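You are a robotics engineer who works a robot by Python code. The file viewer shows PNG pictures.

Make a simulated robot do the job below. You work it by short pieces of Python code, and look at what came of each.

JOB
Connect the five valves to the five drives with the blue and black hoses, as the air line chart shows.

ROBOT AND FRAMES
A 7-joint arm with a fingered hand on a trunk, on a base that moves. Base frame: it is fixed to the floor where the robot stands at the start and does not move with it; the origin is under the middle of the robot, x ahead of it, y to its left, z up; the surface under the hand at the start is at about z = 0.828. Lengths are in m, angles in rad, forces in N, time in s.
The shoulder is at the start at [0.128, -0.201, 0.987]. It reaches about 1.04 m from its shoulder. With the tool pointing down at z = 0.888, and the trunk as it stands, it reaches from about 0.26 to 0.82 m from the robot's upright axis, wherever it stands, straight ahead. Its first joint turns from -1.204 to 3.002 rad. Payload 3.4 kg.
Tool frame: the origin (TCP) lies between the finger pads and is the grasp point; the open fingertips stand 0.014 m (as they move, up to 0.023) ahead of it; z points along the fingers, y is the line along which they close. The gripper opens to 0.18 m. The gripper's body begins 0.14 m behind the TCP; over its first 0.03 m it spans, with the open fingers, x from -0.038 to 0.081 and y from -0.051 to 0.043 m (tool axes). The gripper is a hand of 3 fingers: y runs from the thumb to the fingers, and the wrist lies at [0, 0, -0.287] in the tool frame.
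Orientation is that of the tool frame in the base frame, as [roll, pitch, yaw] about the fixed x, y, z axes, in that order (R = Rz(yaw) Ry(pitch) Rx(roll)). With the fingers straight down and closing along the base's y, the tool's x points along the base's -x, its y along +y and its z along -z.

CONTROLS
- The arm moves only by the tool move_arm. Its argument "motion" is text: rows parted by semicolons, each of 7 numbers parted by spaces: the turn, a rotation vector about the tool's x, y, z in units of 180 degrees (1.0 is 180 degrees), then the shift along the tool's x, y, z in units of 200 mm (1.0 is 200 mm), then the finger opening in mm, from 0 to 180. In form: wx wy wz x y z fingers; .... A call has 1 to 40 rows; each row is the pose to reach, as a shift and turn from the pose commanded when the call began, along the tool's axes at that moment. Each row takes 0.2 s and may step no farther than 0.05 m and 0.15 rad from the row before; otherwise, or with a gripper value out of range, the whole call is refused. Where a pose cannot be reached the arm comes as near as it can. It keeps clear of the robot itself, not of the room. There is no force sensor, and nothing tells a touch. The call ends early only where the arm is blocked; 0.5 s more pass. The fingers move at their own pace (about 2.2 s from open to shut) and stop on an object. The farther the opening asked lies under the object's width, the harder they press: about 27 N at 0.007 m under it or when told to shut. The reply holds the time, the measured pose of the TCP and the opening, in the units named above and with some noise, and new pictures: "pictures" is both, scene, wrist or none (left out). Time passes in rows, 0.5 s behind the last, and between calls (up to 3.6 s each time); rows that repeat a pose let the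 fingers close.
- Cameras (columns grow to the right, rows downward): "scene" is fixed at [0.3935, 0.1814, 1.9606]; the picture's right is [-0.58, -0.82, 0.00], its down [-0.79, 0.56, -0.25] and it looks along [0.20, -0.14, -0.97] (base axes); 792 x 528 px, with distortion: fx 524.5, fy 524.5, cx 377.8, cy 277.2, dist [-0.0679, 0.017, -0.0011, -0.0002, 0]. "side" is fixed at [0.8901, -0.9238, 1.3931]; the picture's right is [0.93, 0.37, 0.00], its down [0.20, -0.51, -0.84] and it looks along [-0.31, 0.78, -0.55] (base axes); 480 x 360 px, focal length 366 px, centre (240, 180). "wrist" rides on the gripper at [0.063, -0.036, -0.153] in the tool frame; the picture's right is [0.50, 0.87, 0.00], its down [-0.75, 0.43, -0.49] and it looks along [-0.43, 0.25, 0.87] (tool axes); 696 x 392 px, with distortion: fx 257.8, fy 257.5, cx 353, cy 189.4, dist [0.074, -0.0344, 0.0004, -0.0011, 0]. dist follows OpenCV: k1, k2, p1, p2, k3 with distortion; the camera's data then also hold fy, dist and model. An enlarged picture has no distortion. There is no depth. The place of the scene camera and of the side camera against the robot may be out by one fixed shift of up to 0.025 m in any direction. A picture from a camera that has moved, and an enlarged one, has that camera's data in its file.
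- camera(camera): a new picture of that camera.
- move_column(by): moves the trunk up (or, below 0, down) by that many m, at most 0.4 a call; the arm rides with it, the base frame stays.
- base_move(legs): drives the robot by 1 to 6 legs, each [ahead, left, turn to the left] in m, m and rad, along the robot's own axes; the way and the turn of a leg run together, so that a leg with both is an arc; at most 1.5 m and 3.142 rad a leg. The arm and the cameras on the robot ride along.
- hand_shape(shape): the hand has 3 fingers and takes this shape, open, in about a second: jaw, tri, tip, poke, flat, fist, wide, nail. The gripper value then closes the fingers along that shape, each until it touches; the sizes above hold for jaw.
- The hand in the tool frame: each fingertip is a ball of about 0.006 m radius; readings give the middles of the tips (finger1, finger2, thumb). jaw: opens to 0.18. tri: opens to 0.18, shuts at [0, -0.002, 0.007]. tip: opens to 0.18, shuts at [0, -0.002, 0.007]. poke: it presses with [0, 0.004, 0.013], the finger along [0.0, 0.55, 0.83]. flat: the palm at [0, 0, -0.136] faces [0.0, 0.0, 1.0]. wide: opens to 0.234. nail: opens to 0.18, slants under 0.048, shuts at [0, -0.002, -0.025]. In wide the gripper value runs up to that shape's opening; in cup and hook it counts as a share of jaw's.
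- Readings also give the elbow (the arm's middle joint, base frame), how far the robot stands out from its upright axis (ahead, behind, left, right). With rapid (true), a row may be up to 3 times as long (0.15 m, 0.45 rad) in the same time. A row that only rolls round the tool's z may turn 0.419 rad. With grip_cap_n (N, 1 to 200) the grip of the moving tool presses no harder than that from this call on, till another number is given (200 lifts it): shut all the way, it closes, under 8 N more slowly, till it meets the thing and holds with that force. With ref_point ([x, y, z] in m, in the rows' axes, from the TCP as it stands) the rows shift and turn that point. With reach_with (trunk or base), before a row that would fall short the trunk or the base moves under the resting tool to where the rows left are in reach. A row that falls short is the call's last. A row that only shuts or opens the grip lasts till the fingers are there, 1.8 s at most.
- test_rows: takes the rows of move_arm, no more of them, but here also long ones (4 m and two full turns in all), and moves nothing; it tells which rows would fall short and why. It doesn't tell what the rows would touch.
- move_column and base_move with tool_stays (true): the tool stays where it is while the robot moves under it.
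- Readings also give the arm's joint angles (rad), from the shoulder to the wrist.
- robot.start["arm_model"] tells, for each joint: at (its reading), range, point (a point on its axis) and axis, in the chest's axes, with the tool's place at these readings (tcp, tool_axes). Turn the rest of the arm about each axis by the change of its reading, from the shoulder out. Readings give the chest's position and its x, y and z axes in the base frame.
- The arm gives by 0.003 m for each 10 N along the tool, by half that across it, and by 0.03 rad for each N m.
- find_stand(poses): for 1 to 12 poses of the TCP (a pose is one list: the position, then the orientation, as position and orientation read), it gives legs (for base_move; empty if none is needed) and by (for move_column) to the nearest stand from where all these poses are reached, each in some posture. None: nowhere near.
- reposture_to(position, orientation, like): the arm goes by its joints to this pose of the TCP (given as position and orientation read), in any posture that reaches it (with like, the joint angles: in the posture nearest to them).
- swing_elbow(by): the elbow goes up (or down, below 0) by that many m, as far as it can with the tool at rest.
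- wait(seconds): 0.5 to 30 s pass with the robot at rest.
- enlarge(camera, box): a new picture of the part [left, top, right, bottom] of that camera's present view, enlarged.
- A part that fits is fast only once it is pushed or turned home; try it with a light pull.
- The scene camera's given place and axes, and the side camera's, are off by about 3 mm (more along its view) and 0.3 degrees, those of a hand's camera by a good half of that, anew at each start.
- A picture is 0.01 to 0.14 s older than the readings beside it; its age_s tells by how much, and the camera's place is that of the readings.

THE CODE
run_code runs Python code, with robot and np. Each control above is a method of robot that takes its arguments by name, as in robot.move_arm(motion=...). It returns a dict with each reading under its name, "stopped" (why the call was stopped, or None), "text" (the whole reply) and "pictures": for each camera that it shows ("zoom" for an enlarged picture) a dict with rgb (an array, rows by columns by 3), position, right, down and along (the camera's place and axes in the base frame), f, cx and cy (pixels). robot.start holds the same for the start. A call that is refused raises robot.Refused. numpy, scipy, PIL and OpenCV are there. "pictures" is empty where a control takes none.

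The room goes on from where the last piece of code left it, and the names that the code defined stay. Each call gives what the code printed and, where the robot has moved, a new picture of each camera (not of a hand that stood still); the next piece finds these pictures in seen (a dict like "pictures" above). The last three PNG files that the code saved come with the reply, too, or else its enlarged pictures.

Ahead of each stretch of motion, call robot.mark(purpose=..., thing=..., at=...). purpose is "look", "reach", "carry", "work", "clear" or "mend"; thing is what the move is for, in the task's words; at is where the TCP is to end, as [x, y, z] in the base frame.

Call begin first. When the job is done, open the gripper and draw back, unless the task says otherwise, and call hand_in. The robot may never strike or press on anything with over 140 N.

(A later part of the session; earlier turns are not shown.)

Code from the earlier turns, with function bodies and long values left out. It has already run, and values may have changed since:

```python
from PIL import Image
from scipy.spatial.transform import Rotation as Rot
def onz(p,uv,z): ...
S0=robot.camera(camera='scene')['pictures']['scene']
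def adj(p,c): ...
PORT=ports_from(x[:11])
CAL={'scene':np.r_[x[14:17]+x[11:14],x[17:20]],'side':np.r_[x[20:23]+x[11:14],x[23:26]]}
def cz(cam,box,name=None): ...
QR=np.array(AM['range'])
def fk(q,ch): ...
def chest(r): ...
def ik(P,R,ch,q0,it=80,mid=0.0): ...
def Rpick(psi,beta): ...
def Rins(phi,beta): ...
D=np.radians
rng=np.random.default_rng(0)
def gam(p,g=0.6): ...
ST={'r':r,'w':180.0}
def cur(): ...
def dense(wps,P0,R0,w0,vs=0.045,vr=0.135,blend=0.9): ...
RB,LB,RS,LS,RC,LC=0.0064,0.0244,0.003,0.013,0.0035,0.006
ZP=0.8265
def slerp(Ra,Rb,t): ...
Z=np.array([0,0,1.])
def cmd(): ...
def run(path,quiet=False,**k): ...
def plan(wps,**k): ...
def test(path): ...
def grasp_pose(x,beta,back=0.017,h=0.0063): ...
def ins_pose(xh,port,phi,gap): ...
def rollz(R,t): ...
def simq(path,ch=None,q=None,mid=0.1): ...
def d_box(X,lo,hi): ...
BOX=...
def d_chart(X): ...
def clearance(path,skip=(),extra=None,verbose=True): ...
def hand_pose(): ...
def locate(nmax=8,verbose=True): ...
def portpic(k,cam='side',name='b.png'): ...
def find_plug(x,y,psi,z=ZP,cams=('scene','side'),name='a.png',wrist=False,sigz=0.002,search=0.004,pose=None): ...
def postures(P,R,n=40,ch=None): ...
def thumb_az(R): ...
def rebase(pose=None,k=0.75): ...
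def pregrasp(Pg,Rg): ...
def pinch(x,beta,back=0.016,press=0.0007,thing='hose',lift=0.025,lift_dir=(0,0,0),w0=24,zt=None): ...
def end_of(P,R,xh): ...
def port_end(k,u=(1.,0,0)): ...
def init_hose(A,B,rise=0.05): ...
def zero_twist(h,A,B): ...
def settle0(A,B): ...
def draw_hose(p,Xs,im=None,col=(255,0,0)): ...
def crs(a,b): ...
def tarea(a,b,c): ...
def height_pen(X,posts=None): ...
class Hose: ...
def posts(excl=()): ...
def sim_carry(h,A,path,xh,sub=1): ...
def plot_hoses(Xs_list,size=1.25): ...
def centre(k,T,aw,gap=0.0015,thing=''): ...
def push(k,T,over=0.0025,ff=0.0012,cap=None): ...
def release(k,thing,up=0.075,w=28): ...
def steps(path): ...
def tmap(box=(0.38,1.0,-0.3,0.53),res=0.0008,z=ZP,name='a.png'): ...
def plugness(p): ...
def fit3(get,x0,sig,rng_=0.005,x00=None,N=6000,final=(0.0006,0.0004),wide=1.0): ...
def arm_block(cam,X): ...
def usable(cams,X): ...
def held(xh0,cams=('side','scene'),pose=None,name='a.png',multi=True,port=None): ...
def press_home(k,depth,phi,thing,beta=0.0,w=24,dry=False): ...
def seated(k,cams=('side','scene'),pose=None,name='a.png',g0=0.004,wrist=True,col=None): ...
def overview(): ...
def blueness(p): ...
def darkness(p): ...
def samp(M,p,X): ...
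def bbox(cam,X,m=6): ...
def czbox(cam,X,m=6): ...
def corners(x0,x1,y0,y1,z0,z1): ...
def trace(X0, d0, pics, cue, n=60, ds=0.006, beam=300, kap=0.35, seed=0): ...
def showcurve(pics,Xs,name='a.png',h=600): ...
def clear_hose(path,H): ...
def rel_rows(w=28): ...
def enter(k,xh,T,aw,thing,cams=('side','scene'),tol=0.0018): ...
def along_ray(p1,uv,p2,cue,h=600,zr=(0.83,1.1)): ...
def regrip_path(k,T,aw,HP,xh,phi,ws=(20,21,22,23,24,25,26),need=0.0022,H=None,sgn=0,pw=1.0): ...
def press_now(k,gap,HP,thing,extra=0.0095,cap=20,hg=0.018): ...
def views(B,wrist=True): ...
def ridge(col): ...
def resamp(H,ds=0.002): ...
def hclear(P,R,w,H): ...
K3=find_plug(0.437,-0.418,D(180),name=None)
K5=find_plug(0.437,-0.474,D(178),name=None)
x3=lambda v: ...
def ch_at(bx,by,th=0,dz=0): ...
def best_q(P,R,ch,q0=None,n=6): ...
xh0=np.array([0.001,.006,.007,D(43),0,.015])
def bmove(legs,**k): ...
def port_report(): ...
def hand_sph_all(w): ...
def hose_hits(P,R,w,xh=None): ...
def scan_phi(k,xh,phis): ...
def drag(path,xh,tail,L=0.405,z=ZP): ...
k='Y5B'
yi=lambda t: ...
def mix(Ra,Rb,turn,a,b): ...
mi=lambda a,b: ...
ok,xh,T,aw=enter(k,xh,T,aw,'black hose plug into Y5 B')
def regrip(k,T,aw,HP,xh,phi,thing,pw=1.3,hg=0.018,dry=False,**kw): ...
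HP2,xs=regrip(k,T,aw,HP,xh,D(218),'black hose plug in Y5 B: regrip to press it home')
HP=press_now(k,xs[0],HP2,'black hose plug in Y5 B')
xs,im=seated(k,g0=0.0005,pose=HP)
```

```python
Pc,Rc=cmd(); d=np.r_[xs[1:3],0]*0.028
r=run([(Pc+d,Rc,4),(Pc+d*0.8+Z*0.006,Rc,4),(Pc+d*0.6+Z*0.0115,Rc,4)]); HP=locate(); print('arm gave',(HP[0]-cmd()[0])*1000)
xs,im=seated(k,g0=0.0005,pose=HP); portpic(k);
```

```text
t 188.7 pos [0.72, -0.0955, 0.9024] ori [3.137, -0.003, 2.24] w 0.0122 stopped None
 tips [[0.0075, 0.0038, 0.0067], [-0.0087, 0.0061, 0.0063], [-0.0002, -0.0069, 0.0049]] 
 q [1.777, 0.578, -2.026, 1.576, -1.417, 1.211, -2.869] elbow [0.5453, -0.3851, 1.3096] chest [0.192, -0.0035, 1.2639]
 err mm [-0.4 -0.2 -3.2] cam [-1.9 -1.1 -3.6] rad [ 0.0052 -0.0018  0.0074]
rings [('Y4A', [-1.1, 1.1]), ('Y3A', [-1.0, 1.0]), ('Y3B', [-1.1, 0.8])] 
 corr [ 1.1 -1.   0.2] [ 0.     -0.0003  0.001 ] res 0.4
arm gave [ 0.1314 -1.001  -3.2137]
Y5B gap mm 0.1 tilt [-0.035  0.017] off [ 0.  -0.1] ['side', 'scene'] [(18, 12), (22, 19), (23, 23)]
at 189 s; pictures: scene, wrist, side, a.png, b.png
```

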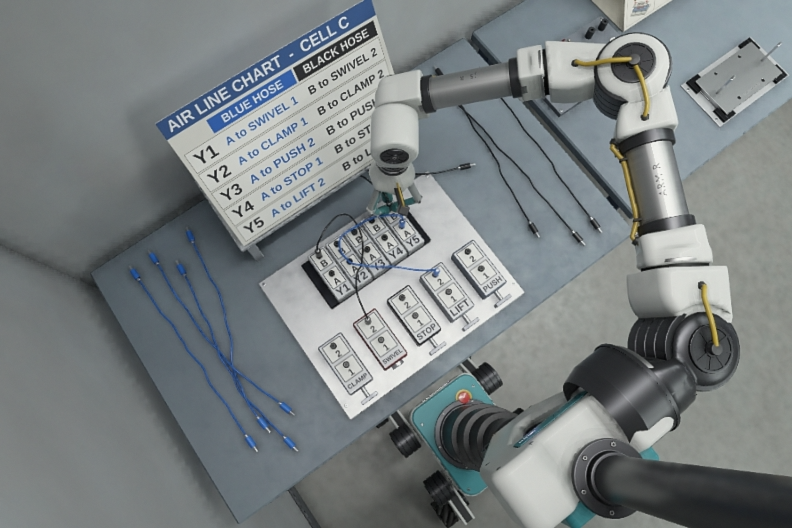

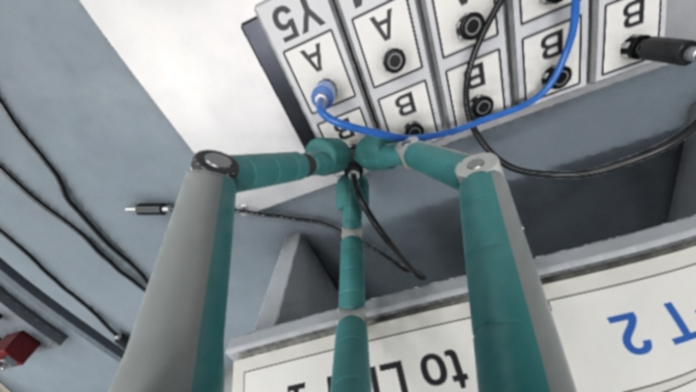

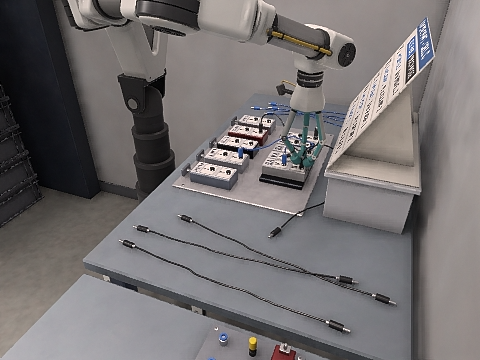

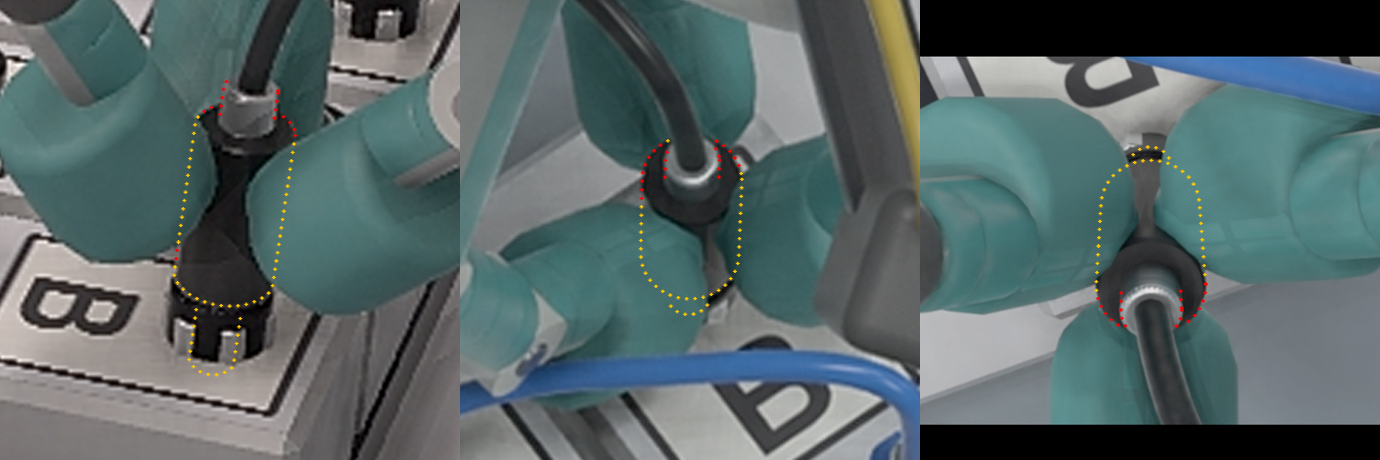

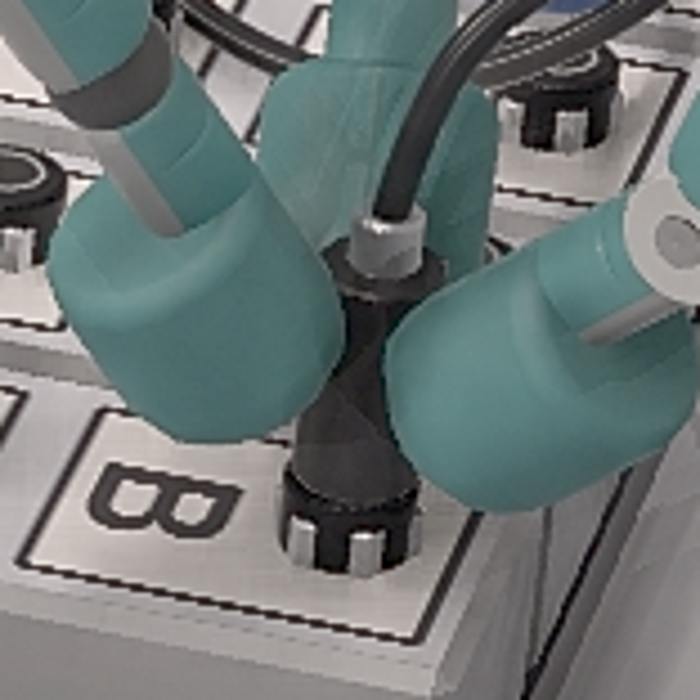

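```python
r=release(k,'black hose plug in Y5 B',up=0.085)
Xt=onz(adj(S0,CAL['scene']),[465,166],ZP); print(Xt); Xt=np.ravel(Xt)
KT=find_plug(Xt[0],Xt[1],D(245),name='a.png',search=0.005)
tmap((0.55,0.95,-0.45,-0.05),0.0005,name='b.png')
xs,im=seated(k,g0=0.0005,pose=locate(),name='c.png')
```

```text
t 190.9 pos [0.7166, -0.0962, 0.9909] ori [3.137, -0.003, 2.24] w 0.029 stopped None
 tips [[0.0182, 0.0114, 0.0074], [-0.0183, 0.0106, 0.0067], [-0.0001, -0.0194, 0.0061]] 
 q [1.906, 0.6, -1.977, 1.602, -1.323, 1.337, -2.883] elbow [0.5303, -0.3934, 1.3535] chest [0.1907, -0.0056, 1.2652]
 err mm [-3.8 -0.9  0.3] cam [-3.  -2.   0.1] rad [ 0.0052 -0.0018  0.0074]
[[ 0.7213 -0.3163  0.8265]]
plug [ 0.7205 -0.3157  0.826 ] psi 248.6 pitch -0.2 [(97, 81), (86, 69)]
rings [('Y4A', [-1.3, 0.4]), ('Y3A', [-1.2, 0.3]), ('Y3B', [-1.2, 0.2])] 
 corr [ 1.1 -0.3  0.2] [-0.0001 -0.0006  0.0002] res 0.3
Y5B gap mm -0.0 tilt [0.003 0.02 ] off [-0.  -0.2] ['side', 'scene'] [(53, 43), (36, 23), (33, 23)]
at 191 s; pictures: scene, wrist, side, a.png, b.png, c.png
```

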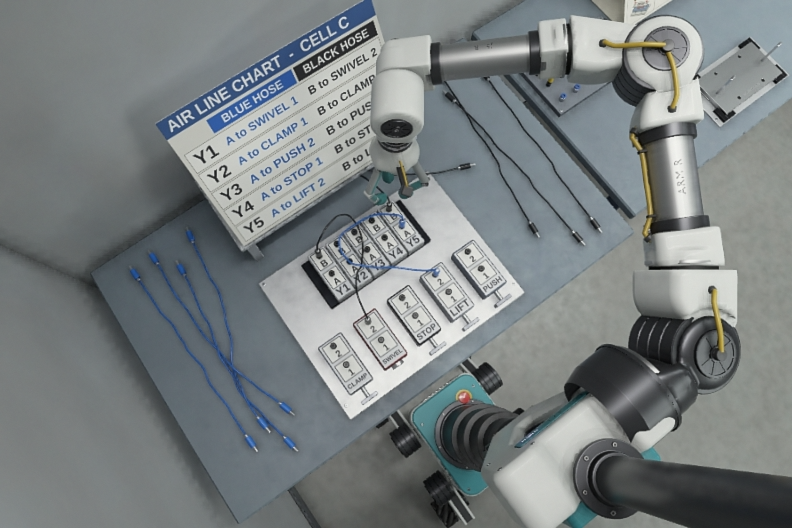

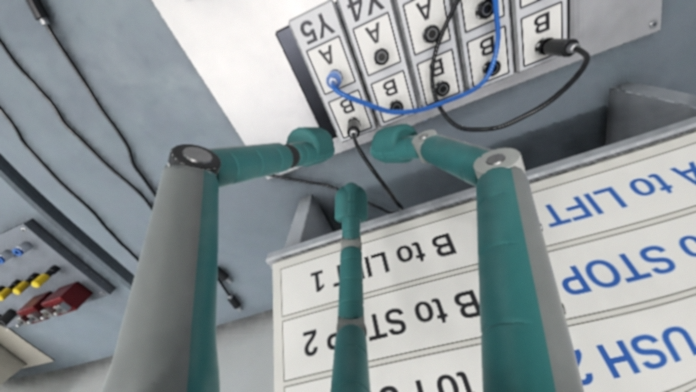

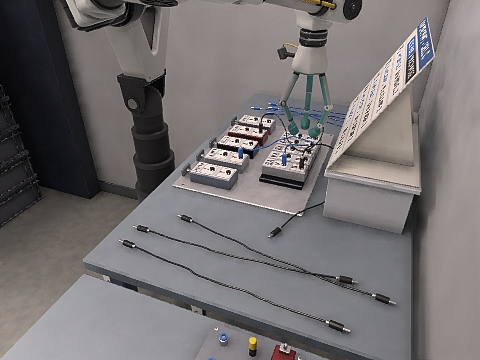

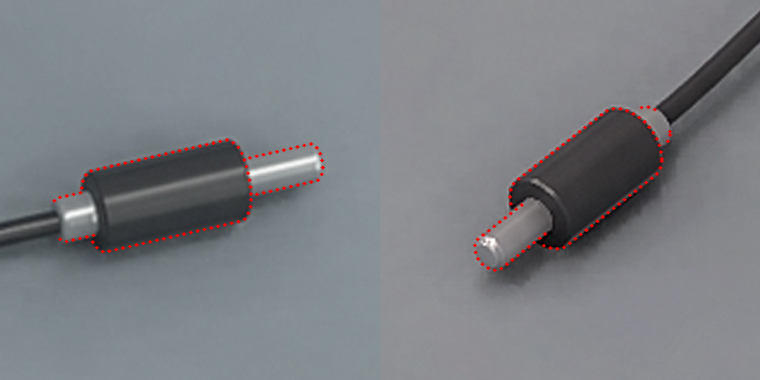

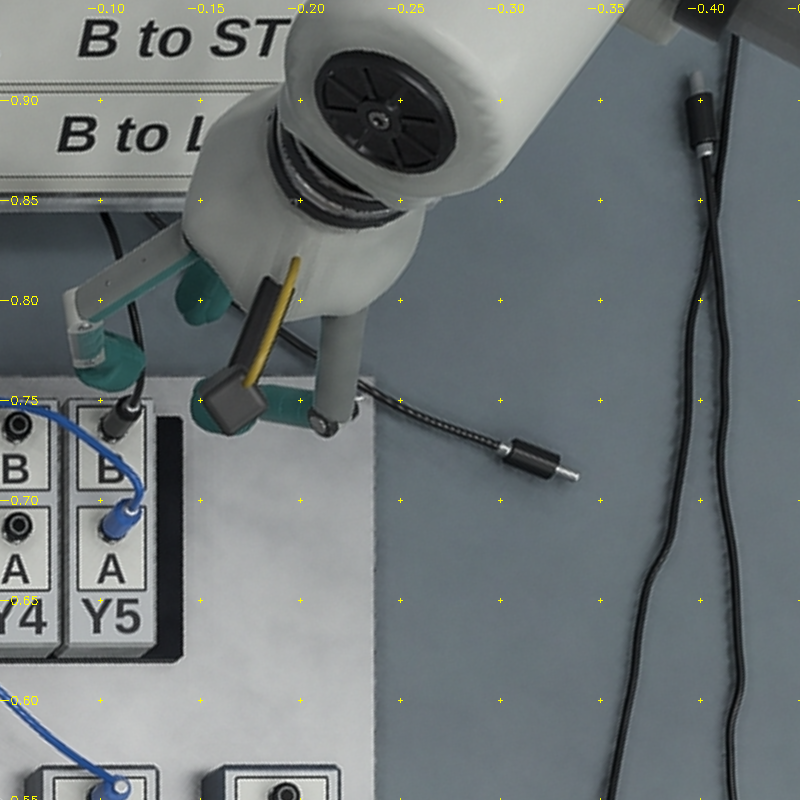

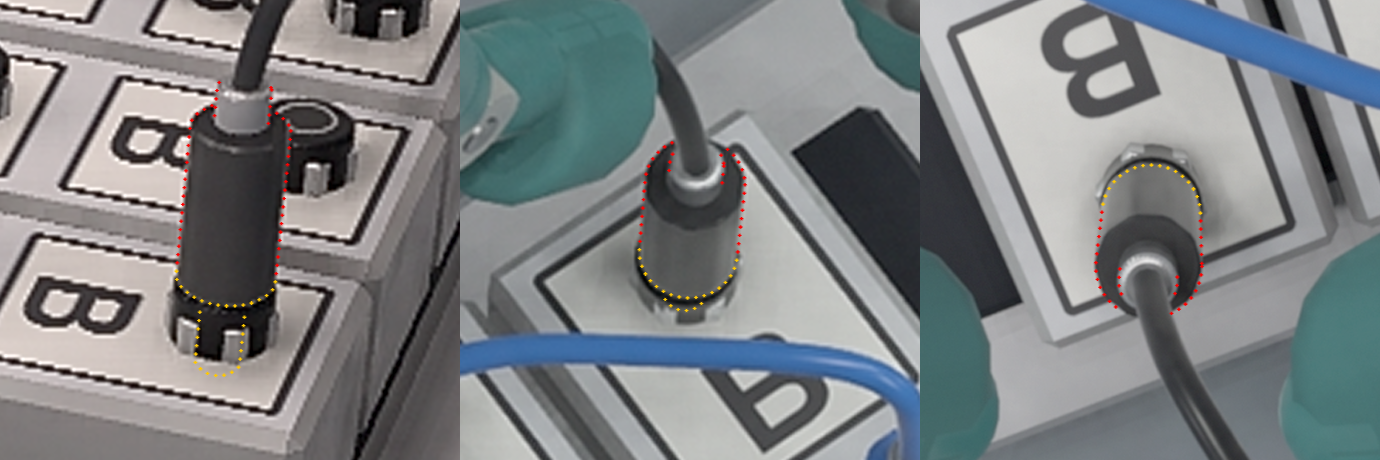

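```python
for beta in (46,52):
  for dps in (0,8):
    Pg,Rg=grasp_pose([KT[0],KT[1],KT[3]+D(dps)],D(beta)); print(beta,dps,end=' '); clearance([(Pg,Rg,24),(pregrasp(Pg,Rg),Rg,24),(Pg+Z*0.025,Rg,9)])
Pg,Rg=grasp_pose([KT[0],KT[1],KT[3]+D(3)],D(51)); print(postures(Pg,Rg,60)[::2])
scan_phi('LIFT1',xh,range(0,360,20))
```

```text
46 0 clear mm: [('chart', np.float64(-23.3), 0), ('stand', np.float64(-18.4), 1), ('table', np.float64(-1.0), 0), ('board', np.float64(18.6), 0), ('Y5B', np.float64(64.3), 0)]
46 8 clear mm: [('stand', np.float64(-5.3), 1), ('chart', np.float64(-2.6), 0), ('table', np.float64(-1.0), 0), ('board', np.float64(20.6), 0), ('Y5B', np.float64(52.5), 0)]
52 0 clear mm: [('stand', np.float64(-11.3), 0), ('chart', np.float64(-7.9), 0), ('table', np.float64(-0.8), 0), ('board', np.float64(23.6), 0), ('Y5B', np.float64(83.4), 0)]
52 8 clear mm: [('table', np.float64(-0.8), 0), ('stand', np.float64(0.4), 0), ('chart', np.float64(4.2), 0), ('board', np.float64(26.0), 0), ('Y5B', np.float64(74.3), 0)]
[[ 1.2636  0.5973 -1.6598  1.5921  1.1478 -1.9747 -0.2075  0.525  -0.3904  1.152 ]
 [ 1.2643  0.5973 -1.6607  1.5921  1.1484 -1.9742 -0.2073  0.525  -0.3904  1.1522]
 [ 1.279   0.597  -1.6815  1.5933  1.1626 -1.9627 -0.2015  0.5265 -0.3904  1.1562]
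 [ 1.2832  0.5969 -1.6874  1.5936  1.1666 -1.9593 -0.1998  0.5269 -0.3903  1.1574]
 [ 1.3478  0.5919 -1.7787  1.5981  1.2269 -1.9071 -0.177   0.533  -0.389   1.1752]
 [ 1.4754  0.565  -1.9621  1.6049  1.3433 -1.7954 -0.142   0.545  -0.3813  1.2112]
 [ 1.6804  0.4609 -2.2785  1.6101  1.5463 -1.5754 -0.1137  0.5638 -0.3495  1.2735]
 [ 1.82    0.3136 -2.5355  1.6074  1.7367 -1.3655 -0.1287  0.5757 -0.3015  1.3212]
 [ 0.5944 -0.2551  0.0718  1.2365 -0.9562 -1.9648 -1.4476  0.4347 -0.1062  0.9674]
 [ 0.6017 -0.288   0.1247  1.2304 -1.012  -1.9325 -1.4676  0.435  -0.0956  0.9713]
 [ 0.6047 -0.3     0.1444  1.2283 -1.0323 -1.9205 -1.4744  0.4352 -0.0918  0.9729]
 [ 0.6182 -0.3448  0.2198  1.2212 -1.1076 -1.8744 -1.4979  0.4362 -0.0776  0.9795]
 [ 0.6264 -0.3677  0.2596  1.218  -1.1459 -1.85   -1.5086  0.4368 -0.0705  0.9832]
 [ 1.4709  0.5334 -1.8755  1.2102 -1.8882  1.7793  2.6179  0.551  -0.3696  1.2115]
 [ 1.7684  0.3284 -2.5317  1.2041 -1.375   1.4145  2.6381  0.5767 -0.3068  1.3019]
 [ 0.5747 -0.305   0.2861  1.5963  1.9466  1.936   1.2725  0.426  -0.0942  0.965 ]
 [ 0.5777 -0.3178  0.3004  1.5974  1.9319  1.9233  1.267   0.4261 -0.09    0.9666]
 [ 0.5846 -0.3432  0.3296  1.5994  1.9031  1.8974  1.2567  0.4264 -0.0815  0.9703]
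 [ 0.5875 -0.353   0.341   1.6002  1.892   1.8873  1.253   0.4266 -0.0782  0.9717]
 [ 0.5911 -0.3643  0.3543  1.601   1.8794  1.8755  1.2488  0.4268 -0.0745  0.9735]
 [ 0.5927 -0.3692  0.3602  1.6013  1.8739  1.8703  1.2471  0.4269 -0.0729  0.9743]]
0 [('LIFT2', -12), ('board', 36)] slant {'b1': (-2, 'thm')} hover {'b1': (-2, 'thm')} upright {} q 0.38
20 [('LIFT2', 3), ('STOP', 34)] slant {'b1': (1, 'thm')} hover {} upright {} q 0.28
40 [('LIFT2', 17), ('STOP', 20)] slant {} hover {} upright {} q 0.27
60 [('LIFT2', 8), ('STOP2', 14)] slant {} hover {} upright {} q 0.24
80 [('LIFT2', 4), ('STOP', 12)] slant {} hover {} upright {} q 0.25
100 [('LIFT2', 9), ('STOP', 12)] slant {} hover {} upright {} q 0.27
120 [('STOP', 14), ('LIFT2', 18)] slant {} hover {} upright {} q 0.27
140 [('STOP', 19), ('LIFT2', 26)] slant {} hover {} upright {} q 0.22
160 [('LIFT2', 31), ('STOP', 34)] slant {} hover {} upright {} q 0.11
180 [('LIFT2', 36), ('board', 36)] slant {} hover {} upright {} q -2.47
200 [('LIFT2', 32), ('PUSH', 36)] slant {} hover {} upright {} q -7.25
220 [('PUSH', 20), ('LIFT2', 26)] slant {} hover {} upright {} q -4.83
240 [('PUSH', 14), ('LIFT2', 20)] slant {} hover {} upright {} q 0.03
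260 [('LIFT2', 11), ('PUSH', 12)] slant {} hover {} upright {} q 0.23
280 [('LIFT2', 5), ('PUSH', 12)] slant {} hover {} upright {} q 0.41
300 [('LIFT2', 7), ('PUSH2', 14)] slant {} hover {} upright {} q 0.59
320 [('LIFT2', 16), ('PUSH', 19)] slant {} hover {} upright {} q 0.66
340 [('LIFT2', 4), ('PUSH', 32)] slant {} hover {} upright {} q 0.5
at 191 s; pictures: none, as the robot has not moved
```

```python
ch=chest(ST['r']); qc=np.array(ST['r']['joint angles'])
def joint_path_report(qa,qb,ch,n=21):
    Q=[qa+(qb-qa)*t for t in np.linspace(0,1,n)]; F=[fk(q,ch) for q in Q]; Ps=np.array([f[0] for f in F]); u=Ps[-1]-Ps[0]; L=np.linalg.norm(u); u/=max(L,1e-6)
    s=np.clip((Ps-Ps[0])@u,0,L); dev=np.linalg.norm(Ps-Ps[0]-s[:,None]*u,axis=1).max(); o=clearance([(f[0],f[1],30) for f in F],verbose=False)
    return round(float(dev),3),round(float(min(Ps[0,2],Ps[-1,2])-Ps[:,2].min()),3),[(a,round(float(v[0]),3)) for a,v in o[:2]],Ps
def tilt_pose(az_thumb,az_point,tilt):
    ax=np.array([np.sin(az_point),-np.cos(az_point),0]); return Rot.from_rotvec(ax*tilt).as_matrix()@Rins(az_thumb,0)
Pc,Rc=cmd()
for W,tl in [([0.58,-0.42,1.27],40),([0.58,-0.42,1.27],25),([0.60,-0.40,1.25],30)]:
    Rs=tilt_pose(D(200),D(25),D(tl)); Ps_=np.array(W)+Rs[:,2]*0.287
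    pS=plan([(Pc+np.array([-0.01,-0.06,0.03]),slerp(Rc,Rs,0.25),28),(Ps_,Rs,28)],blend=0.7); qS=simq(pS)[-1,:7]; print('S',Ps_,qS,len(pS)); test(pS)
    for We,te in [([0.62,-0.40,1.22],25),([0.64,-0.38,1.2],10),([0.66,-0.36,1.2],0)]:
        Re=tilt_pose(D(240),D(25),D(te)); Pe=np.array(We)+Re[:,2]*0.287; q0=qS.copy(); q0[4]+=np.pi; q0[5]*=-1; q0[6]+=np.pi-0.6
        qE,e=ik(Pe,Re,ch,q0,80); print('   E',Pe,qE,round(e,4),joint_path_report(qS,qE,ch)[:3])
```

```text
S [ 0.7472 -0.342   1.0501] [ 2.3225  1.4753 -2.3157  1.9426 -1.5934  0.8361 -2.972 ] 8
8 rows: would fall short: row 7, 8 (row 7: joint 7 at its end (1 is at the shoulder); short by 0.023 m and 0.07 rad; another posture of the arm reaches the last pose; with reach_with the robot looks for a place from which the rows are in reach)

   E [ 0.7299 -0.3487  0.9599] [ 2.2162  1.3588 -2.4221  2.1808  1.3516 -0.8975 -0.1832] 0.0 (0.251, 0.0, [('chart', 0.09), ('table', 0.12)])
   E [ 0.6852 -0.3589  0.9174] [ 2.1734  1.2453 -2.4421  2.1422  1.474  -1.0495 -0.1861] 0.0 (0.249, 0.0, [('chart', 0.07), ('table', 0.082)])
   E [ 0.66  -0.36   0.913] [ 2.1543  1.1492 -2.4263  2.1034  1.5964 -1.1721 -0.1879] 0.0 (0.258, 0.0, [('chart', 0.061), ('table', 0.08)])
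S [ 0.6899 -0.3687  1.0099] [ 2.2626  1.4744 -2.2542  1.9465 -1.5875  1.1035 -2.972 ] 8
8 rows: would fall short: row 7, 8 (row 7: joint 7 at its end (1 is at the shoulder); short by 0.024 m and 0.035 rad; another posture of the arm reaches the last pose; with reach_with the robot looks for a place from which the rows are in reach)

   E [ 0.7299 -0.3487  0.9599] [ 2.146   1.3726 -2.3408  2.1806  1.3459 -0.9189 -0.1886] 0.0 (0.318, 0.0, [('chart', 0.084), ('table', 0.12)])
   E [ 0.6852 -0.3589  0.9174] [ 2.1102  1.266  -2.3636  2.142   1.4615 -1.0802 -0.1894] 0.0 (0.316, 0.0, [('chart', 0.063), ('table', 0.082)])
   E [ 0.66  -0.36   0.913] [ 2.0946  1.1746 -2.3487  2.1034  1.5777 -1.2094 -0.1873] 0.0 (0.327, 0.0, [('chart', 0.053), ('table', 0.08)])
S [ 0.7301 -0.3394  1.0015] [ 2.0899  1.4055 -2.1497  1.8962 -1.5841  0.9408 -2.972 ] 8
8 rows: would fall short: row 8 (row 8: joint 7 at its end (1 is at the shoulder); short by 0.011 m and 0.017 rad; another posture of the arm reaches the last pose; with reach_with the robot looks for a place from which the rows are in reach)

   E [ 0.7299 -0.3487  0.9599] [ 2.0384  1.3887 -2.2186  2.1803  1.3384 -0.9467 -0.1957] 0.0 (0.291, 0.0, [('chart', 0.078), ('stand', 0.1)])
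   E [ 0.6852 -0.3589  0.9174] [ 2.0147  1.2899 -2.2488  2.1416  1.4456 -1.1194 -0.1941] 0.0 (0.289, 0.0, [('chart', 0.058), ('table', 0.082)])
   E [ 0.66  -0.36   0.913] [ 2.0112  1.2022 -2.2441  2.1034  1.5558 -1.2539 -0.1874] 0.0 (0.3, 0.0, [('chart', 0.048), ('table', 0.08)])
at 191 s; pictures: scene, wrist, side
```

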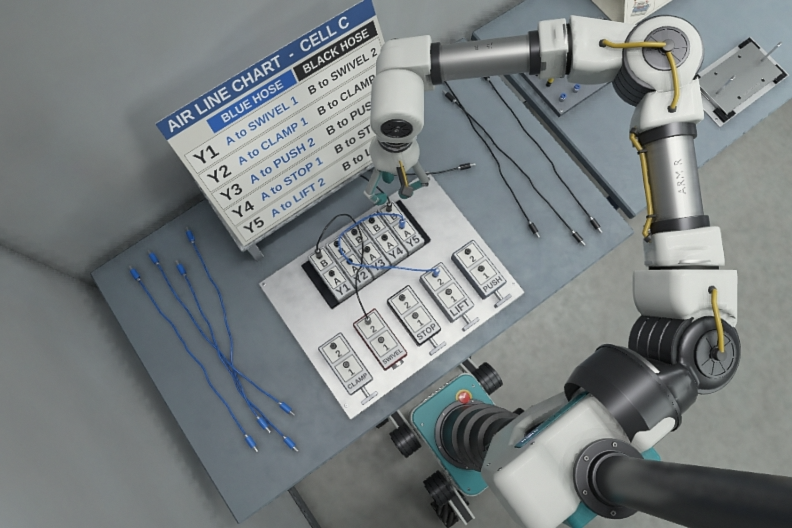

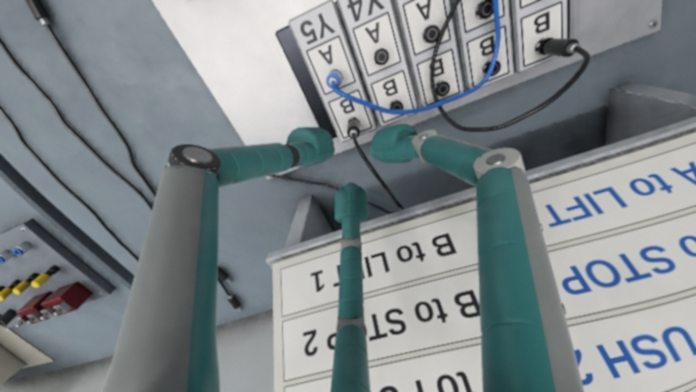

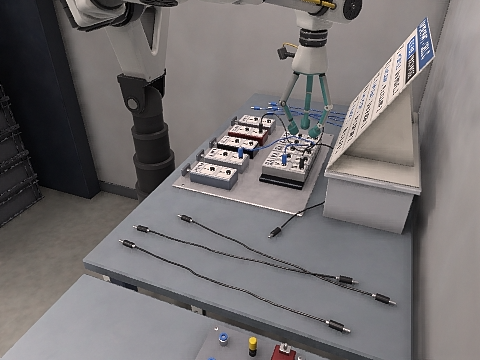

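```python
Rs=tilt_pose(D(180),D(22),D(46)); Ps_=np.array([0.575,-0.42,1.215])+Rs[:,2]*0.287
pS=plan([(Pc+np.array([-0.005,-0.07,0.025]),slerp(Rc,Rs,0.28),28),(Ps_,Rs,26)],blend=0.7); qS=simq(pS)[-1,:7]; print('S',Ps_,qS,len(pS)); clearance(pS); t=test(pS)
Pg,Rg=grasp_pose([KT[0],KT[1],KT[3]+D(12)],D(53)); clearance([(Pg,Rg,24),(pregrasp(Pg,Rg),Rg,24),(Pg+Z*0.025,Rg,9)])
if 'every row' in t and qS[5]<0.75:
    robot.mark(purpose='reach',thing='black hose, free plug',at=list(map(float,Pg)))
    r=run(pS)
```

```text
S [ 0.7664 -0.3427  1.0156] [ 1.3733  1.5178 -1.4688  1.8959 -1.6233  0.6586 -2.7535] 10
clear mm: [('chart', np.float64(59.0), 0), ('stand', np.float64(60.0), 0), ('Y5B', np.float64(71.8), 0), ('Y5A', np.float64(77.2), 0), ('Y4B', np.float64(109.9), 0)]
10 rows: every row is in reach

clear mm: [('table', np.float64(-0.8), 0), ('stand', np.float64(8.1), 0), ('chart', np.float64(11.7), 0), ('board', np.float64(28.4), 0), ('Y5B', np.float64(75.0), 0)]
t 194.2 pos [0.7667, -0.3405, 1.0146] ori [2.369, -0.271, 1.688] w 0.0261 stopped None
 tips [[0.0167, 0.0099, 0.0064], [-0.0176, 0.0104, 0.0065], [-0.0006, -0.0202, 0.008]] 
 q [1.881, 1.52, -1.977, 1.922, -1.628, 0.644, -2.73] elbow [0.262, -0.5829, 1.2616] chest [0.1886, -0.0084, 1.2612]
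 err mm [ 0.3  2.2 -1. ] cam [ 0.4  0.1 -1.7] rad [-0.001  -0.0074  0.0048]
at 194 s; pictures: scene, wrist, side
```

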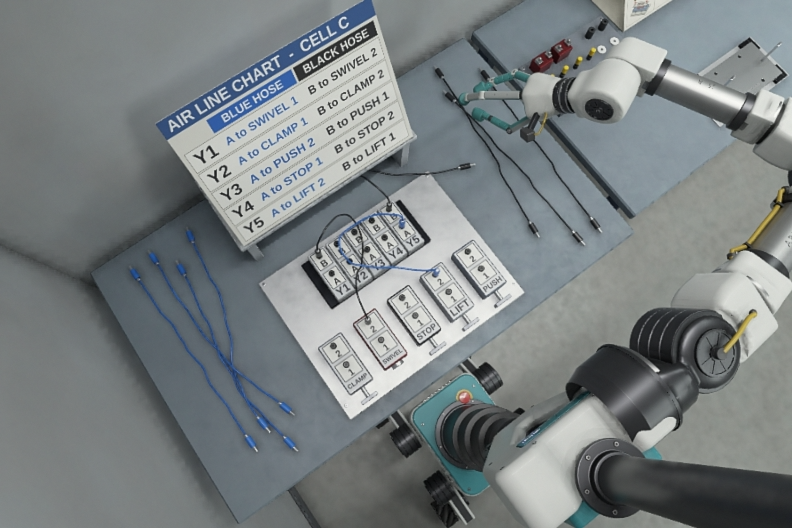

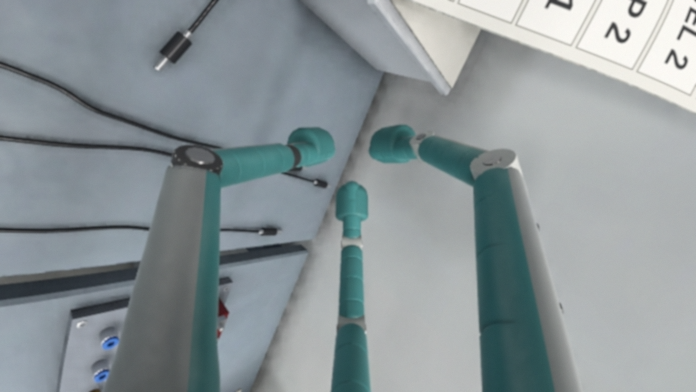

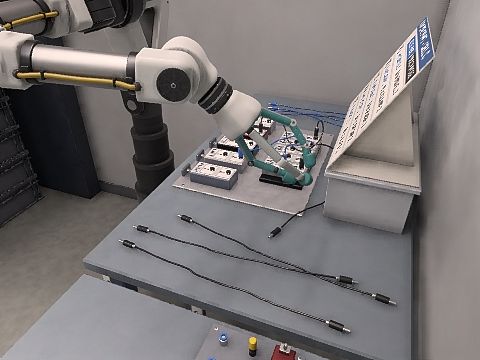

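```python
ch=chest(ST['r']); qS=np.array(ST['r']['joint angles']); print(np.linalg.norm(fk(qS,ch)[0]-cur()[0]))
for We,te,azp in [([0.575,-0.42,1.215],46,22),([0.58,-0.41,1.2],40,22),([0.58,-0.41,1.2],35,15),([0.59,-0.40,1.2],40,5),([0.58,-0.41,1.2],30,10)]:
    Re=tilt_pose(D(235),D(azp),D(te)); Pe=np.array(We)+Re[:,2]*0.287; q0=qS.copy(); q0[4]+=np.pi; q0[5]*=-1; q0[6]+=np.pi-0.9
    qE,e=ik(Pe,Re,ch,q0,80); rep=joint_path_report(qS,qE,ch); print('E',Pe,qE,round(e,4),rep[:3],rep[3].max(0))
```

```text
0.007310369885569916
E [ 0.7664 -0.3427  1.0156] [ 1.8343  1.5384 -2.0307  2.2574  1.0228 -0.6676  0.0032] 0.0 (0.225, 0.0, [('chart', 0.094), ('stand', 0.11)]) [ 0.8341 -0.2278  1.2229]
E [ 0.751  -0.3409  0.9801] [ 1.8137  1.5059 -2.0518  2.2551  1.0436 -0.7339  0.004 ] 0.0 (0.217, 0.0, [('chart', 0.092), ('stand', 0.109)]) [ 0.8382 -0.2256  1.2122]
E [ 0.739  -0.3674  0.9649] [ 1.8148  1.5057 -2.055   2.2539  1.0304 -0.8461 -0.0127] 0.0 (0.218, 0.0, [('chart', 0.092), ('stand', 0.109)]) [ 0.8432 -0.2302  1.215 ]
E [ 0.7738 -0.3839  0.9801] [ 1.7939  1.464  -2.0676  2.218   0.8203 -0.8371  0.1053] 0.0 (0.212, 0.0, [('chart', 0.09), ('stand', 0.108)]) [ 0.8503 -0.2291  1.2049]
E [ 0.7213 -0.3851  0.9515] [ 1.8189  1.5058 -2.0544  2.2566  1.061  -0.947  -0.0432] 0.0 (0.221, 0.0, [('chart', 0.092), ('stand', 0.109)]) [ 0.847  -0.234   1.2195]
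at 194 s; pictures: none, as the robot has not moved
```

```python
am=robot.start['arm_model']; print(np.array(am['point'])[3:],np.array(am['axis'])[3:],am['tcp'])
def best_qf(P,R,ch,n=5):
    best=None
    for i in range(n):
        q=np.array([1.6,0.9,-1.8,2.0,1.4,-1.4,rng.uniform(-1.5,2.5)])+rng.normal(size=7)*0.2
        q,e=ik(P,R,ch,q,50,mid=0.2); m=np.minimum(q-QR[:,0],QR[:,1]-q).min()-e*100
        if q[5]<0 and q[4]>0 and (best is None or m>best[0]): best=(m,q)
    return best if best else (-9,np.zeros(7))
def arm_clear(q,ch):
    p,Rr,pts,ax=fk(q,ch); X=np.vstack([np.linspace(pts[3],pts[5],8),pts[5]+ax[5]*0.03,pts[5]-ax[5]*0.03,pts[6]]); rr=np.r_[[0.075,0.06,0.05,0.05,0.05,0.055,0.055,0.06],0.055,0.055,0.055]
    return round(float(min((d_chart(X)-rr).min(),min((d_box(X,*v)-rr).min() for v in BOX.values()))),3)
poses={'tail':(Pg,Rg),'k3n':grasp_pose(x3(K3),D(48)),'Y4B':ins_pose(xh0,PORT['Y4B'],D(156),0.005),'Y2B':ins_pose(xh0,PORT['Y2B'],D(150),0.005),'Y3Bup':(PORT['Y3B']+Z*0.03,Rins(D(150),0)),'LI1':ins_pose(xh0,PORT['LIFT1'],D(130),0.005),'LI1up':(PORT['LIFT1']+Z*0.03,Rins(D(150),0)),'ST2':ins_pose(xh0,PORT['STOP2'],D(140),0.005),'PU1':ins_pose(xh0,PORT['PUSH1'],D(140),0.005),'CL2':ins_pose(xh0,PORT['CLAMP2'],D(150),0.005),'apex':(np.array([0.455,-0.115,1.115]),Rpick(D(170),D(65)))}
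print(list(poses))
for bx,by,th,dz in [(0.178,0,0,0),(0.1,0,0,0),(0.03,0,0,0),(0.1,0.1,0,0),(0.03,0.1,0,0),(0.1,0,0,0.15),(0.178,0,0,0.18)]:
    c=ch_at(bx,by,th,dz); print((bx,by,th,dz),[round(float(best_qf(P,R,c)[0]),2) for P,R in poses.values()])
m,q=best_qf(Pg,Rg,ch); print(q,arm_clear(q,ch),fk(q,ch)[2][3:])
```

```text
[[ 0.1651 -0.4315  0.2673]
 [ 0.2092 -0.3635  0.3532]
 [ 0.2244 -0.1415  0.4682]
 [ 0.2449 -0.1419  0.4172]] [[-0.8807 -0.0261  0.4729]
 [ 0.2802  0.7763  0.5646]
 [-0.7914  0.5197 -0.3219]
 [ 0.3725 -0.0074 -0.928 ]] [0.3314, -0.1437, 0.2017]
['tail', 'k3n', 'Y4B', 'Y2B', 'Y3Bup', 'LI1', 'LI1up', 'ST2', 'PU1', 'CL2', 'apex']
(0.178, 0, 0, 0) [0.29, 0.24, 0.15, 0.19, 0.6, -7.79, -2.8, -3.41, -8.69, -0.56, 0.18]
(0.1, 0, 0, 0) [0.3, 0.23, 0.26, 0.25, 0.58, -0.01, 0.12, 0.06, -3.77, 0.08, 0.34]
(0.03, 0, 0, 0) [0.32, 0.2, 0.36, 0.32, 0.54, 0.06, 0.34, 0.12, 0.01, 0.14, 0.28]
(0.1, 0.1, 0, 0) [0.33, 0.18, 0.3, 0.24, 0.57, -2.27, 0.07, 0.02, -9.0, 0.1, 0.23]
(0.03, 0.1, 0, 0) [0.36, 0.16, 0.41, 0.32, 0.55, 0.02, 0.29, 0.09, 0.02, 0.13, 0.2]
(0.1, 0, 0, 0.15) [0.41, 0.38, 0.38, 0.3, 0.65, 0.02, 0.32, 0.02, -0.01, -9.0, 0.33]
(0.178, 0, 0, 0.18) [0.39, 0.47, -14.64, -9.0, 0.63, -3.9, 0.2, 0.01, -0.59, 0.01, 0.09]
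[ 1.5428  0.5998 -2.0449  1.7282  1.2984 -1.7158 -0.203 ] 0.022 [[ 0.5385 -0.3967  1.2272]
 [ 0.6055 -0.3179  1.1702]
 [ 0.7494 -0.1418  1.0653]
 [ 0.744  -0.1744  1.0214]]
at 194 s; pictures: none, as the robot has not moved
```

```python
poses={'tail':(Pg,Rg),'k3n':grasp_pose(x3(K3),D(48)),'k5n':grasp_pose(x3(K5),D(46)),'Y4B':ins_pose(xh0,PORT['Y4B'],D(156),0.005),'Y2B':ins_pose(xh0,PORT['Y2B'],D(150),0.005),'Y1Bup':(PORT['Y1B']+Z*0.03,Rins(D(130),0)),'LI1':ins_pose(xh0,PORT['LIFT1'],D(155),0.005),'ST2':ins_pose(xh0,PORT['STOP2'],D(155),0.005),'PU1':ins_pose(xh0,PORT['PUSH1'],D(155),0.005),'CL2':ins_pose(xh0,PORT['CLAMP2'],D(160),0.005)}
print(list(poses))
for bx,by,th,dz in [(0.03,0,0,0),(-0.02,0,0,0),(-0.06,0,0,0),(-0.02,0.08,0,0),(-0.02,-0.08,0,0),(-0.02,0,0,0.08),(-0.02,0,0,-0.08)]:
    c=ch_at(bx,by,th,dz); o=[best_qf(P,R,c) for P,R in poses.values()]; print((bx,by,th,dz),[(round(float(m),2),int(np.minimum(q-QR[:,0],QR[:,1]-q).argmin())+1) for m,q in o])
```

```text
['tail', 'k3n', 'k5n', 'Y4B', 'Y2B', 'Y1Bup', 'LI1', 'ST2', 'PU1', 'CL2']
(0.03, 0, 0, 0) [(0.32, 6), (0.2, 6), (0.15, 6), (0.36, 6), (0.32, 6), (0.31, 2), (0.02, 6), (0.07, 6), (-0.36, 4), (0.19, 6)]
(-0.02, 0, 0, 0) [(-1.17, 4), (0.14, 6), (0.09, 6), (0.44, 6), (0.39, 6), (-2.05, 2), (0.08, 6), (0.18, 6), (0.12, 6), (0.23, 6)]
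(-0.06, 0, 0, 0) [(-4.2, 4), (0.11, 6), (-0.8, 6), (0.51, 6), (0.34, 2), (-4.73, 2), (0.15, 6), (0.23, 6), (0.21, 6), (0.26, 2)]
(-0.02, 0.08, 0, 0) [(-1.1, 4), (0.13, 6), (-0.6, 6), (0.48, 6), (0.39, 6), (0.29, 2), (0.11, 6), (0.16, 6), (0.09, 4), (0.2, 6)]
(-0.02, -0.08, 0, 0) [(-2.29, 2), (0.19, 6), (0.14, 6), (0.43, 6), (0.17, 2), (-5.6, 2), (0.13, 6), (0.21, 6), (0.08, 6), (0.04, 2)]
(-0.02, 0, 0, 0.08) [(-3.65, 4), (0.22, 6), (0.07, 6), (0.51, 6), (0.36, 2), (-3.13, 2), (0.1, 6), (0.14, 6), (-9.0, 4), (0.2, 6)]
(-0.02, 0, 0, -0.08) [(0.2, 4), (0.07, 6), (0.03, 6), (0.43, 6), (0.39, 6), (-1.73, 2), (0.08, 4), (0.27, 6), (-0.34, 4), (0.24, 2)]
at 194 s; pictures: none, as the robot has not moved
```

```python
Pc,Rc=cmd(); xg=[KT[0],KT[1],KT[3]+D(11)]; Pg,Rg=grasp_pose(xg,D(53)); Pp=pregrasp(Pg,Rg)
S,rr=hand_sph_all(24); X=S@Rg.T+Pg; d=d_box(X,*BOX['stand'])-rr; print(BOX['stand'],d.argmin(),S[d.argmin()],d.min()); d=d_chart(X)-rr; print(d.argmin(),d.min())
def spin_path(Pa,Ra,Pb,Rb,sgn,n,w0,w1,froll=None,fswing=None,fpos=None):
    ax=np.cross(Ra[:,2],Rb[:,2]); an=np.arctan2(np.linalg.norm(ax),Ra[:,2]@Rb[:,2]); ax=ax/max(np.linalg.norm(ax),1e-9)
    Rs=Rot.from_rotvec(ax*an).as_matrix()@Ra; ro=np.arctan2(Rs[:,1]@Rb[:,0],Rs[:,0]@Rb[:,0])
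    if sgn and np.sign(ro)!=sgn: ro+=sgn*2*np.pi
    ident=lambda t:t; froll=froll or ident; fswing=fswing or ident; fpos=fpos or fswing
    return [(Pa+(Pb-Pa)*fpos(t),rollz(Rot.from_rotvec(ax*an*fswing(t)).as_matrix()@Ra,ro*froll(t)),w0+(w1-w0)*t) for t in np.arange(1,n+1)/n],ro
Pm=Pp+np.array([-0.008,-0.025,0.06])
for sgn in (1,-1):
    p1,ro=spin_path(Pc,Rc,Pm,Rg,sgn,17,26,24,froll=lambda t:np.interp(t,[0,0.06,0.82,0.94,1],[0,0.04,0.95,0.995,1]),fswing=lambda t:np.interp(t,[0,0.1,0.9,1],[0,0.05,0.93,1]))
    print(sgn,ro,simq(p1)[-1])
```

```text
((0.795, -0.215, 0.82), (0.99, 0.212, 0.955)) 142 [-0.0286  0.0165 -0.157 ] 0.006263572562303605
142 0.009901747401266696
1 4.636313320270474 [ 1.6809  0.6444 -1.953   1.4469 -1.8201  1.7924  2.5483  0.      0.5314 -0.4106  1.2752]
-1 -1.6468719869091126 [ 2.0068  0.3814 -2.5356  1.855  -1.7325  1.3852 -2.972   0.1348  0.5496 -0.3296  1.3809]
at 194 s; pictures: none, as the robot has not moved
```

```python
p1,ro=spin_path(Pc,Rc,Pm,Rg,1,16,26,24,froll=lambda t:np.interp(t,[0,0.06,0.82,0.94,1],[0,0.04,0.95,0.995,1]),fswing=lambda t:np.interp(t,[0,0.1,0.9,1],[0,0.05,0.93,1]))
p2=dense([(Pp+np.array([-0.002,-0.006,0.022]),Rg,24,0.7),(Pp,Rg,24,0.4)],Pm,Rg,24,blend=0.3)
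path=p1+p2; print(steps(path).max(0))
fine=[(a[0]*(1-s)+b[0]*s,slerp(a[1],b[1],s),24) for a,b in zip(path[:-1],path[1:]) for s in (0.25,0.5,0.75,1)]
clearance(fine); t=test(path); Sq=simq(path); print(np.abs(np.diff(Sq[:,:7],axis=0)).max(0),[arm_clear(q[:7],chest(ST['r'])) for q in Sq[-4:]])
if 'every row' in t and steps(path)[:,1].max()<0.44:
    robot.mark(purpose='reach',thing='black hose, free plug',at=list(map(float,Pg)))
    r=run(path,rapid=True)
    xw=find_plug(KT[0],KT[1],KT[3],cams=(),wrist=True,sigz=1e-4,search=0); print((xw[:2]-KT[:2])*1000)
    pS=cz('side',[230,90,380,260]); Image.fromarray(gam(pS,0.7)).resize((750,850),Image.BICUBIC).save('b.png')
```

```text
[0.0235 0.3572 0.0858]
clear mm: [('stand', np.float64(9.6), 75), ('chart', np.float64(13.6), 75), ('table', np.float64(19.6), 75), ('board', np.float64(35.8), 75), ('Y5B', np.float64(88.0), 75)]
20 rows: every row is in reach

[0.0791 0.0701 0.1067 0.0692 0.074  0.1208 0.4384] [0.06, 0.047, 0.038, 0.033]
t 199.2 pos [0.7226, -0.3002, 0.8559] ori [-2.502, 0.003, 2.963] w 0.0238 stopped None
 tips [[0.0162, 0.008, 0.0067], [-0.0161, 0.0091, 0.0068], [-0.0011, -0.0191, 0.008]] 
 q [1.522, 0.583, -1.874, 1.381, -1.915, 1.766, 2.594] elbow [0.5459, -0.3863, 1.2315] chest [0.1898, -0.0058, 1.2669]
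 err mm [-0.5  1.5 -0.5] cam [-1.1  1.2  0.1] rad [ 0.0055 -0.0041  0.0034]
plug [ 0.7199 -0.3145  0.8266] psi 248.5 pitch -0.0 [(79, 71)]
[-0.5848  1.2034]
at 199 s; pictures: scene, wrist, side, a.png, b.png
```

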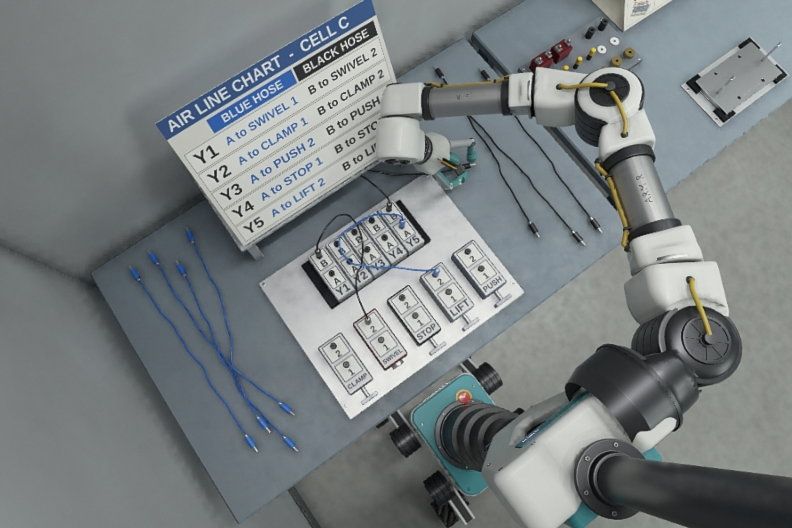

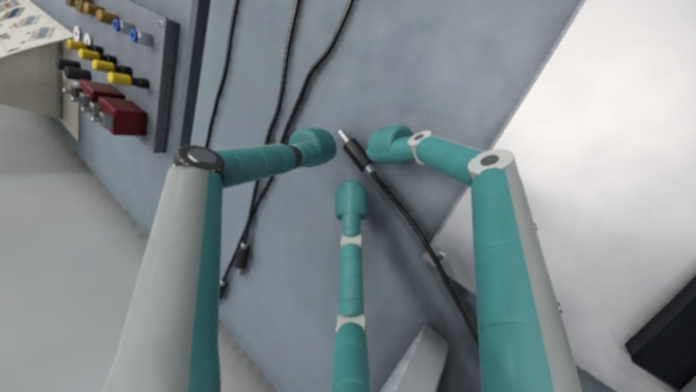

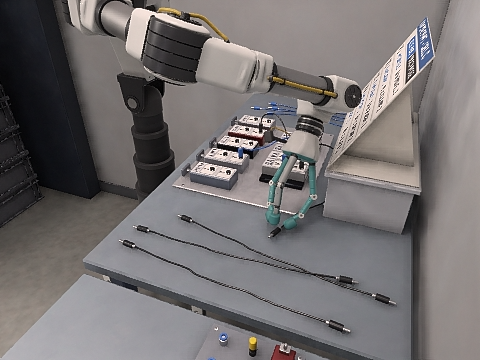

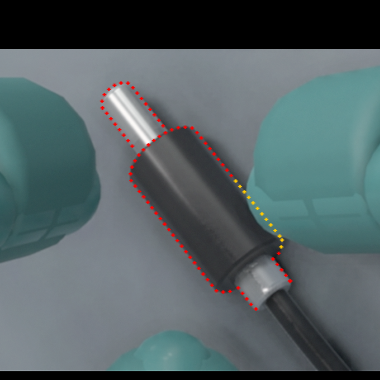

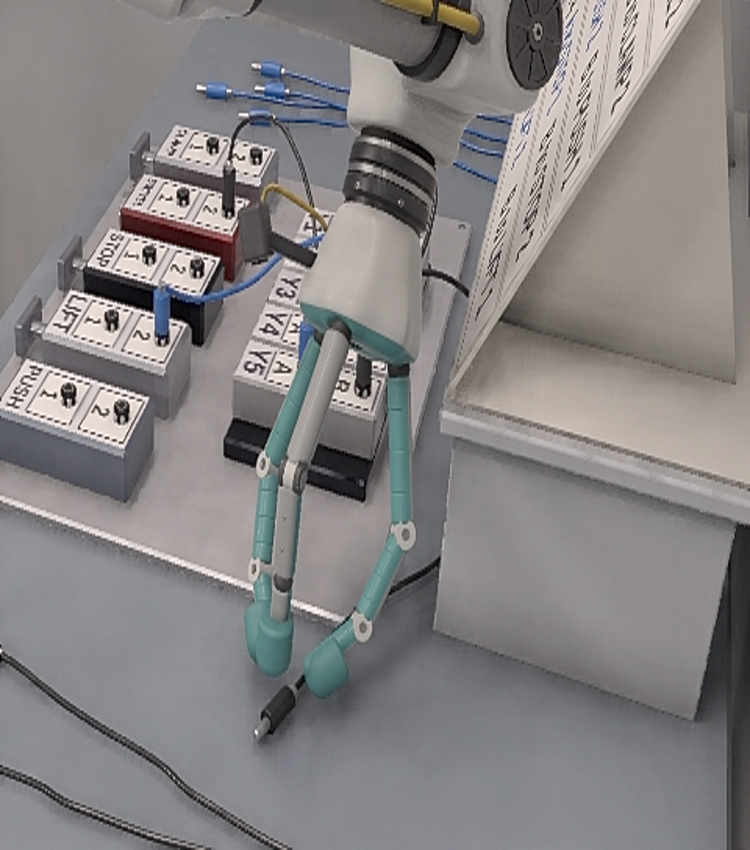

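```python
def skewed(xw,psi,d):
    a=np.array([np.cos(psi),np.sin(psi)]); b=np.array([np.cos(psi+d),np.sin(psi+d)]); c=np.array(xw[:2])-a*0.005+b*0.005; return [c[0],c[1],psi+d]
rebase(k=0.8)
xa=skewed(xw[:2]*0.75+KT[:2]*0.25,KT[3],D(10))
ok=pinch(xa,D(52),thing='black hose, free plug',lift_dir=(-0.006,0,0))
xh,T,aw,HP=held([0,.005,.007,D(45),0,.015],pose=hand_pose())
```

```text
t 200.8 pos [0.723, -0.3124, 0.8355] ori [-2.477, 0.0, 2.942] w 0.0122 stopped None
 tips [[0.0109, 0.0049, 0.0072], [-0.0112, 0.0046, 0.0067], [0.0007, -0.0128, 0.0065]] 
 q [1.489, 0.572, -1.888, 1.328, -1.932, 1.751, 2.588] elbow [0.5461, -0.3821, 1.2199] chest [0.19, -0.0052, 1.2668]
 err mm [1.6 0.1 0.1] cam [2.  0.8 1.5] rad [-0.0013  0.0003 -0.0001]
span 0.0221
t 202.2 pos [0.7167, -0.3136, 0.862] ori [-2.477, 0.0, 2.942] w 0.0126 stopped None
 tips [[0.0108, 0.0048, 0.0077], [-0.01, 0.0037, 0.0069], [-0.0006, -0.0082, 0.0061]] 
 q [1.525, 0.6, -1.878, 1.389, -1.916, 1.791, 2.599] elbow [0.5449, -0.3898, 1.2371] chest [0.1907, -0.0061, 1.2675]
 err mm [ 1.3 -1.1  0.9] cam [ 1.8 -1.1 -0.4] rad [-0.0013  0.0003 -0.0001]
in hand M [1.3 5.7 7.8] beta 48.1 side 7.9 back 15.4 shift [ 0.2 -0.2  0.4] ['side'] [(46, 40), (42, 34)] 
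 tip [ 0.706  -0.3406  0.8497] axis [-0.3302 -0.9416 -0.0664]
at 202 s; pictures: scene, wrist, side, a.png
```

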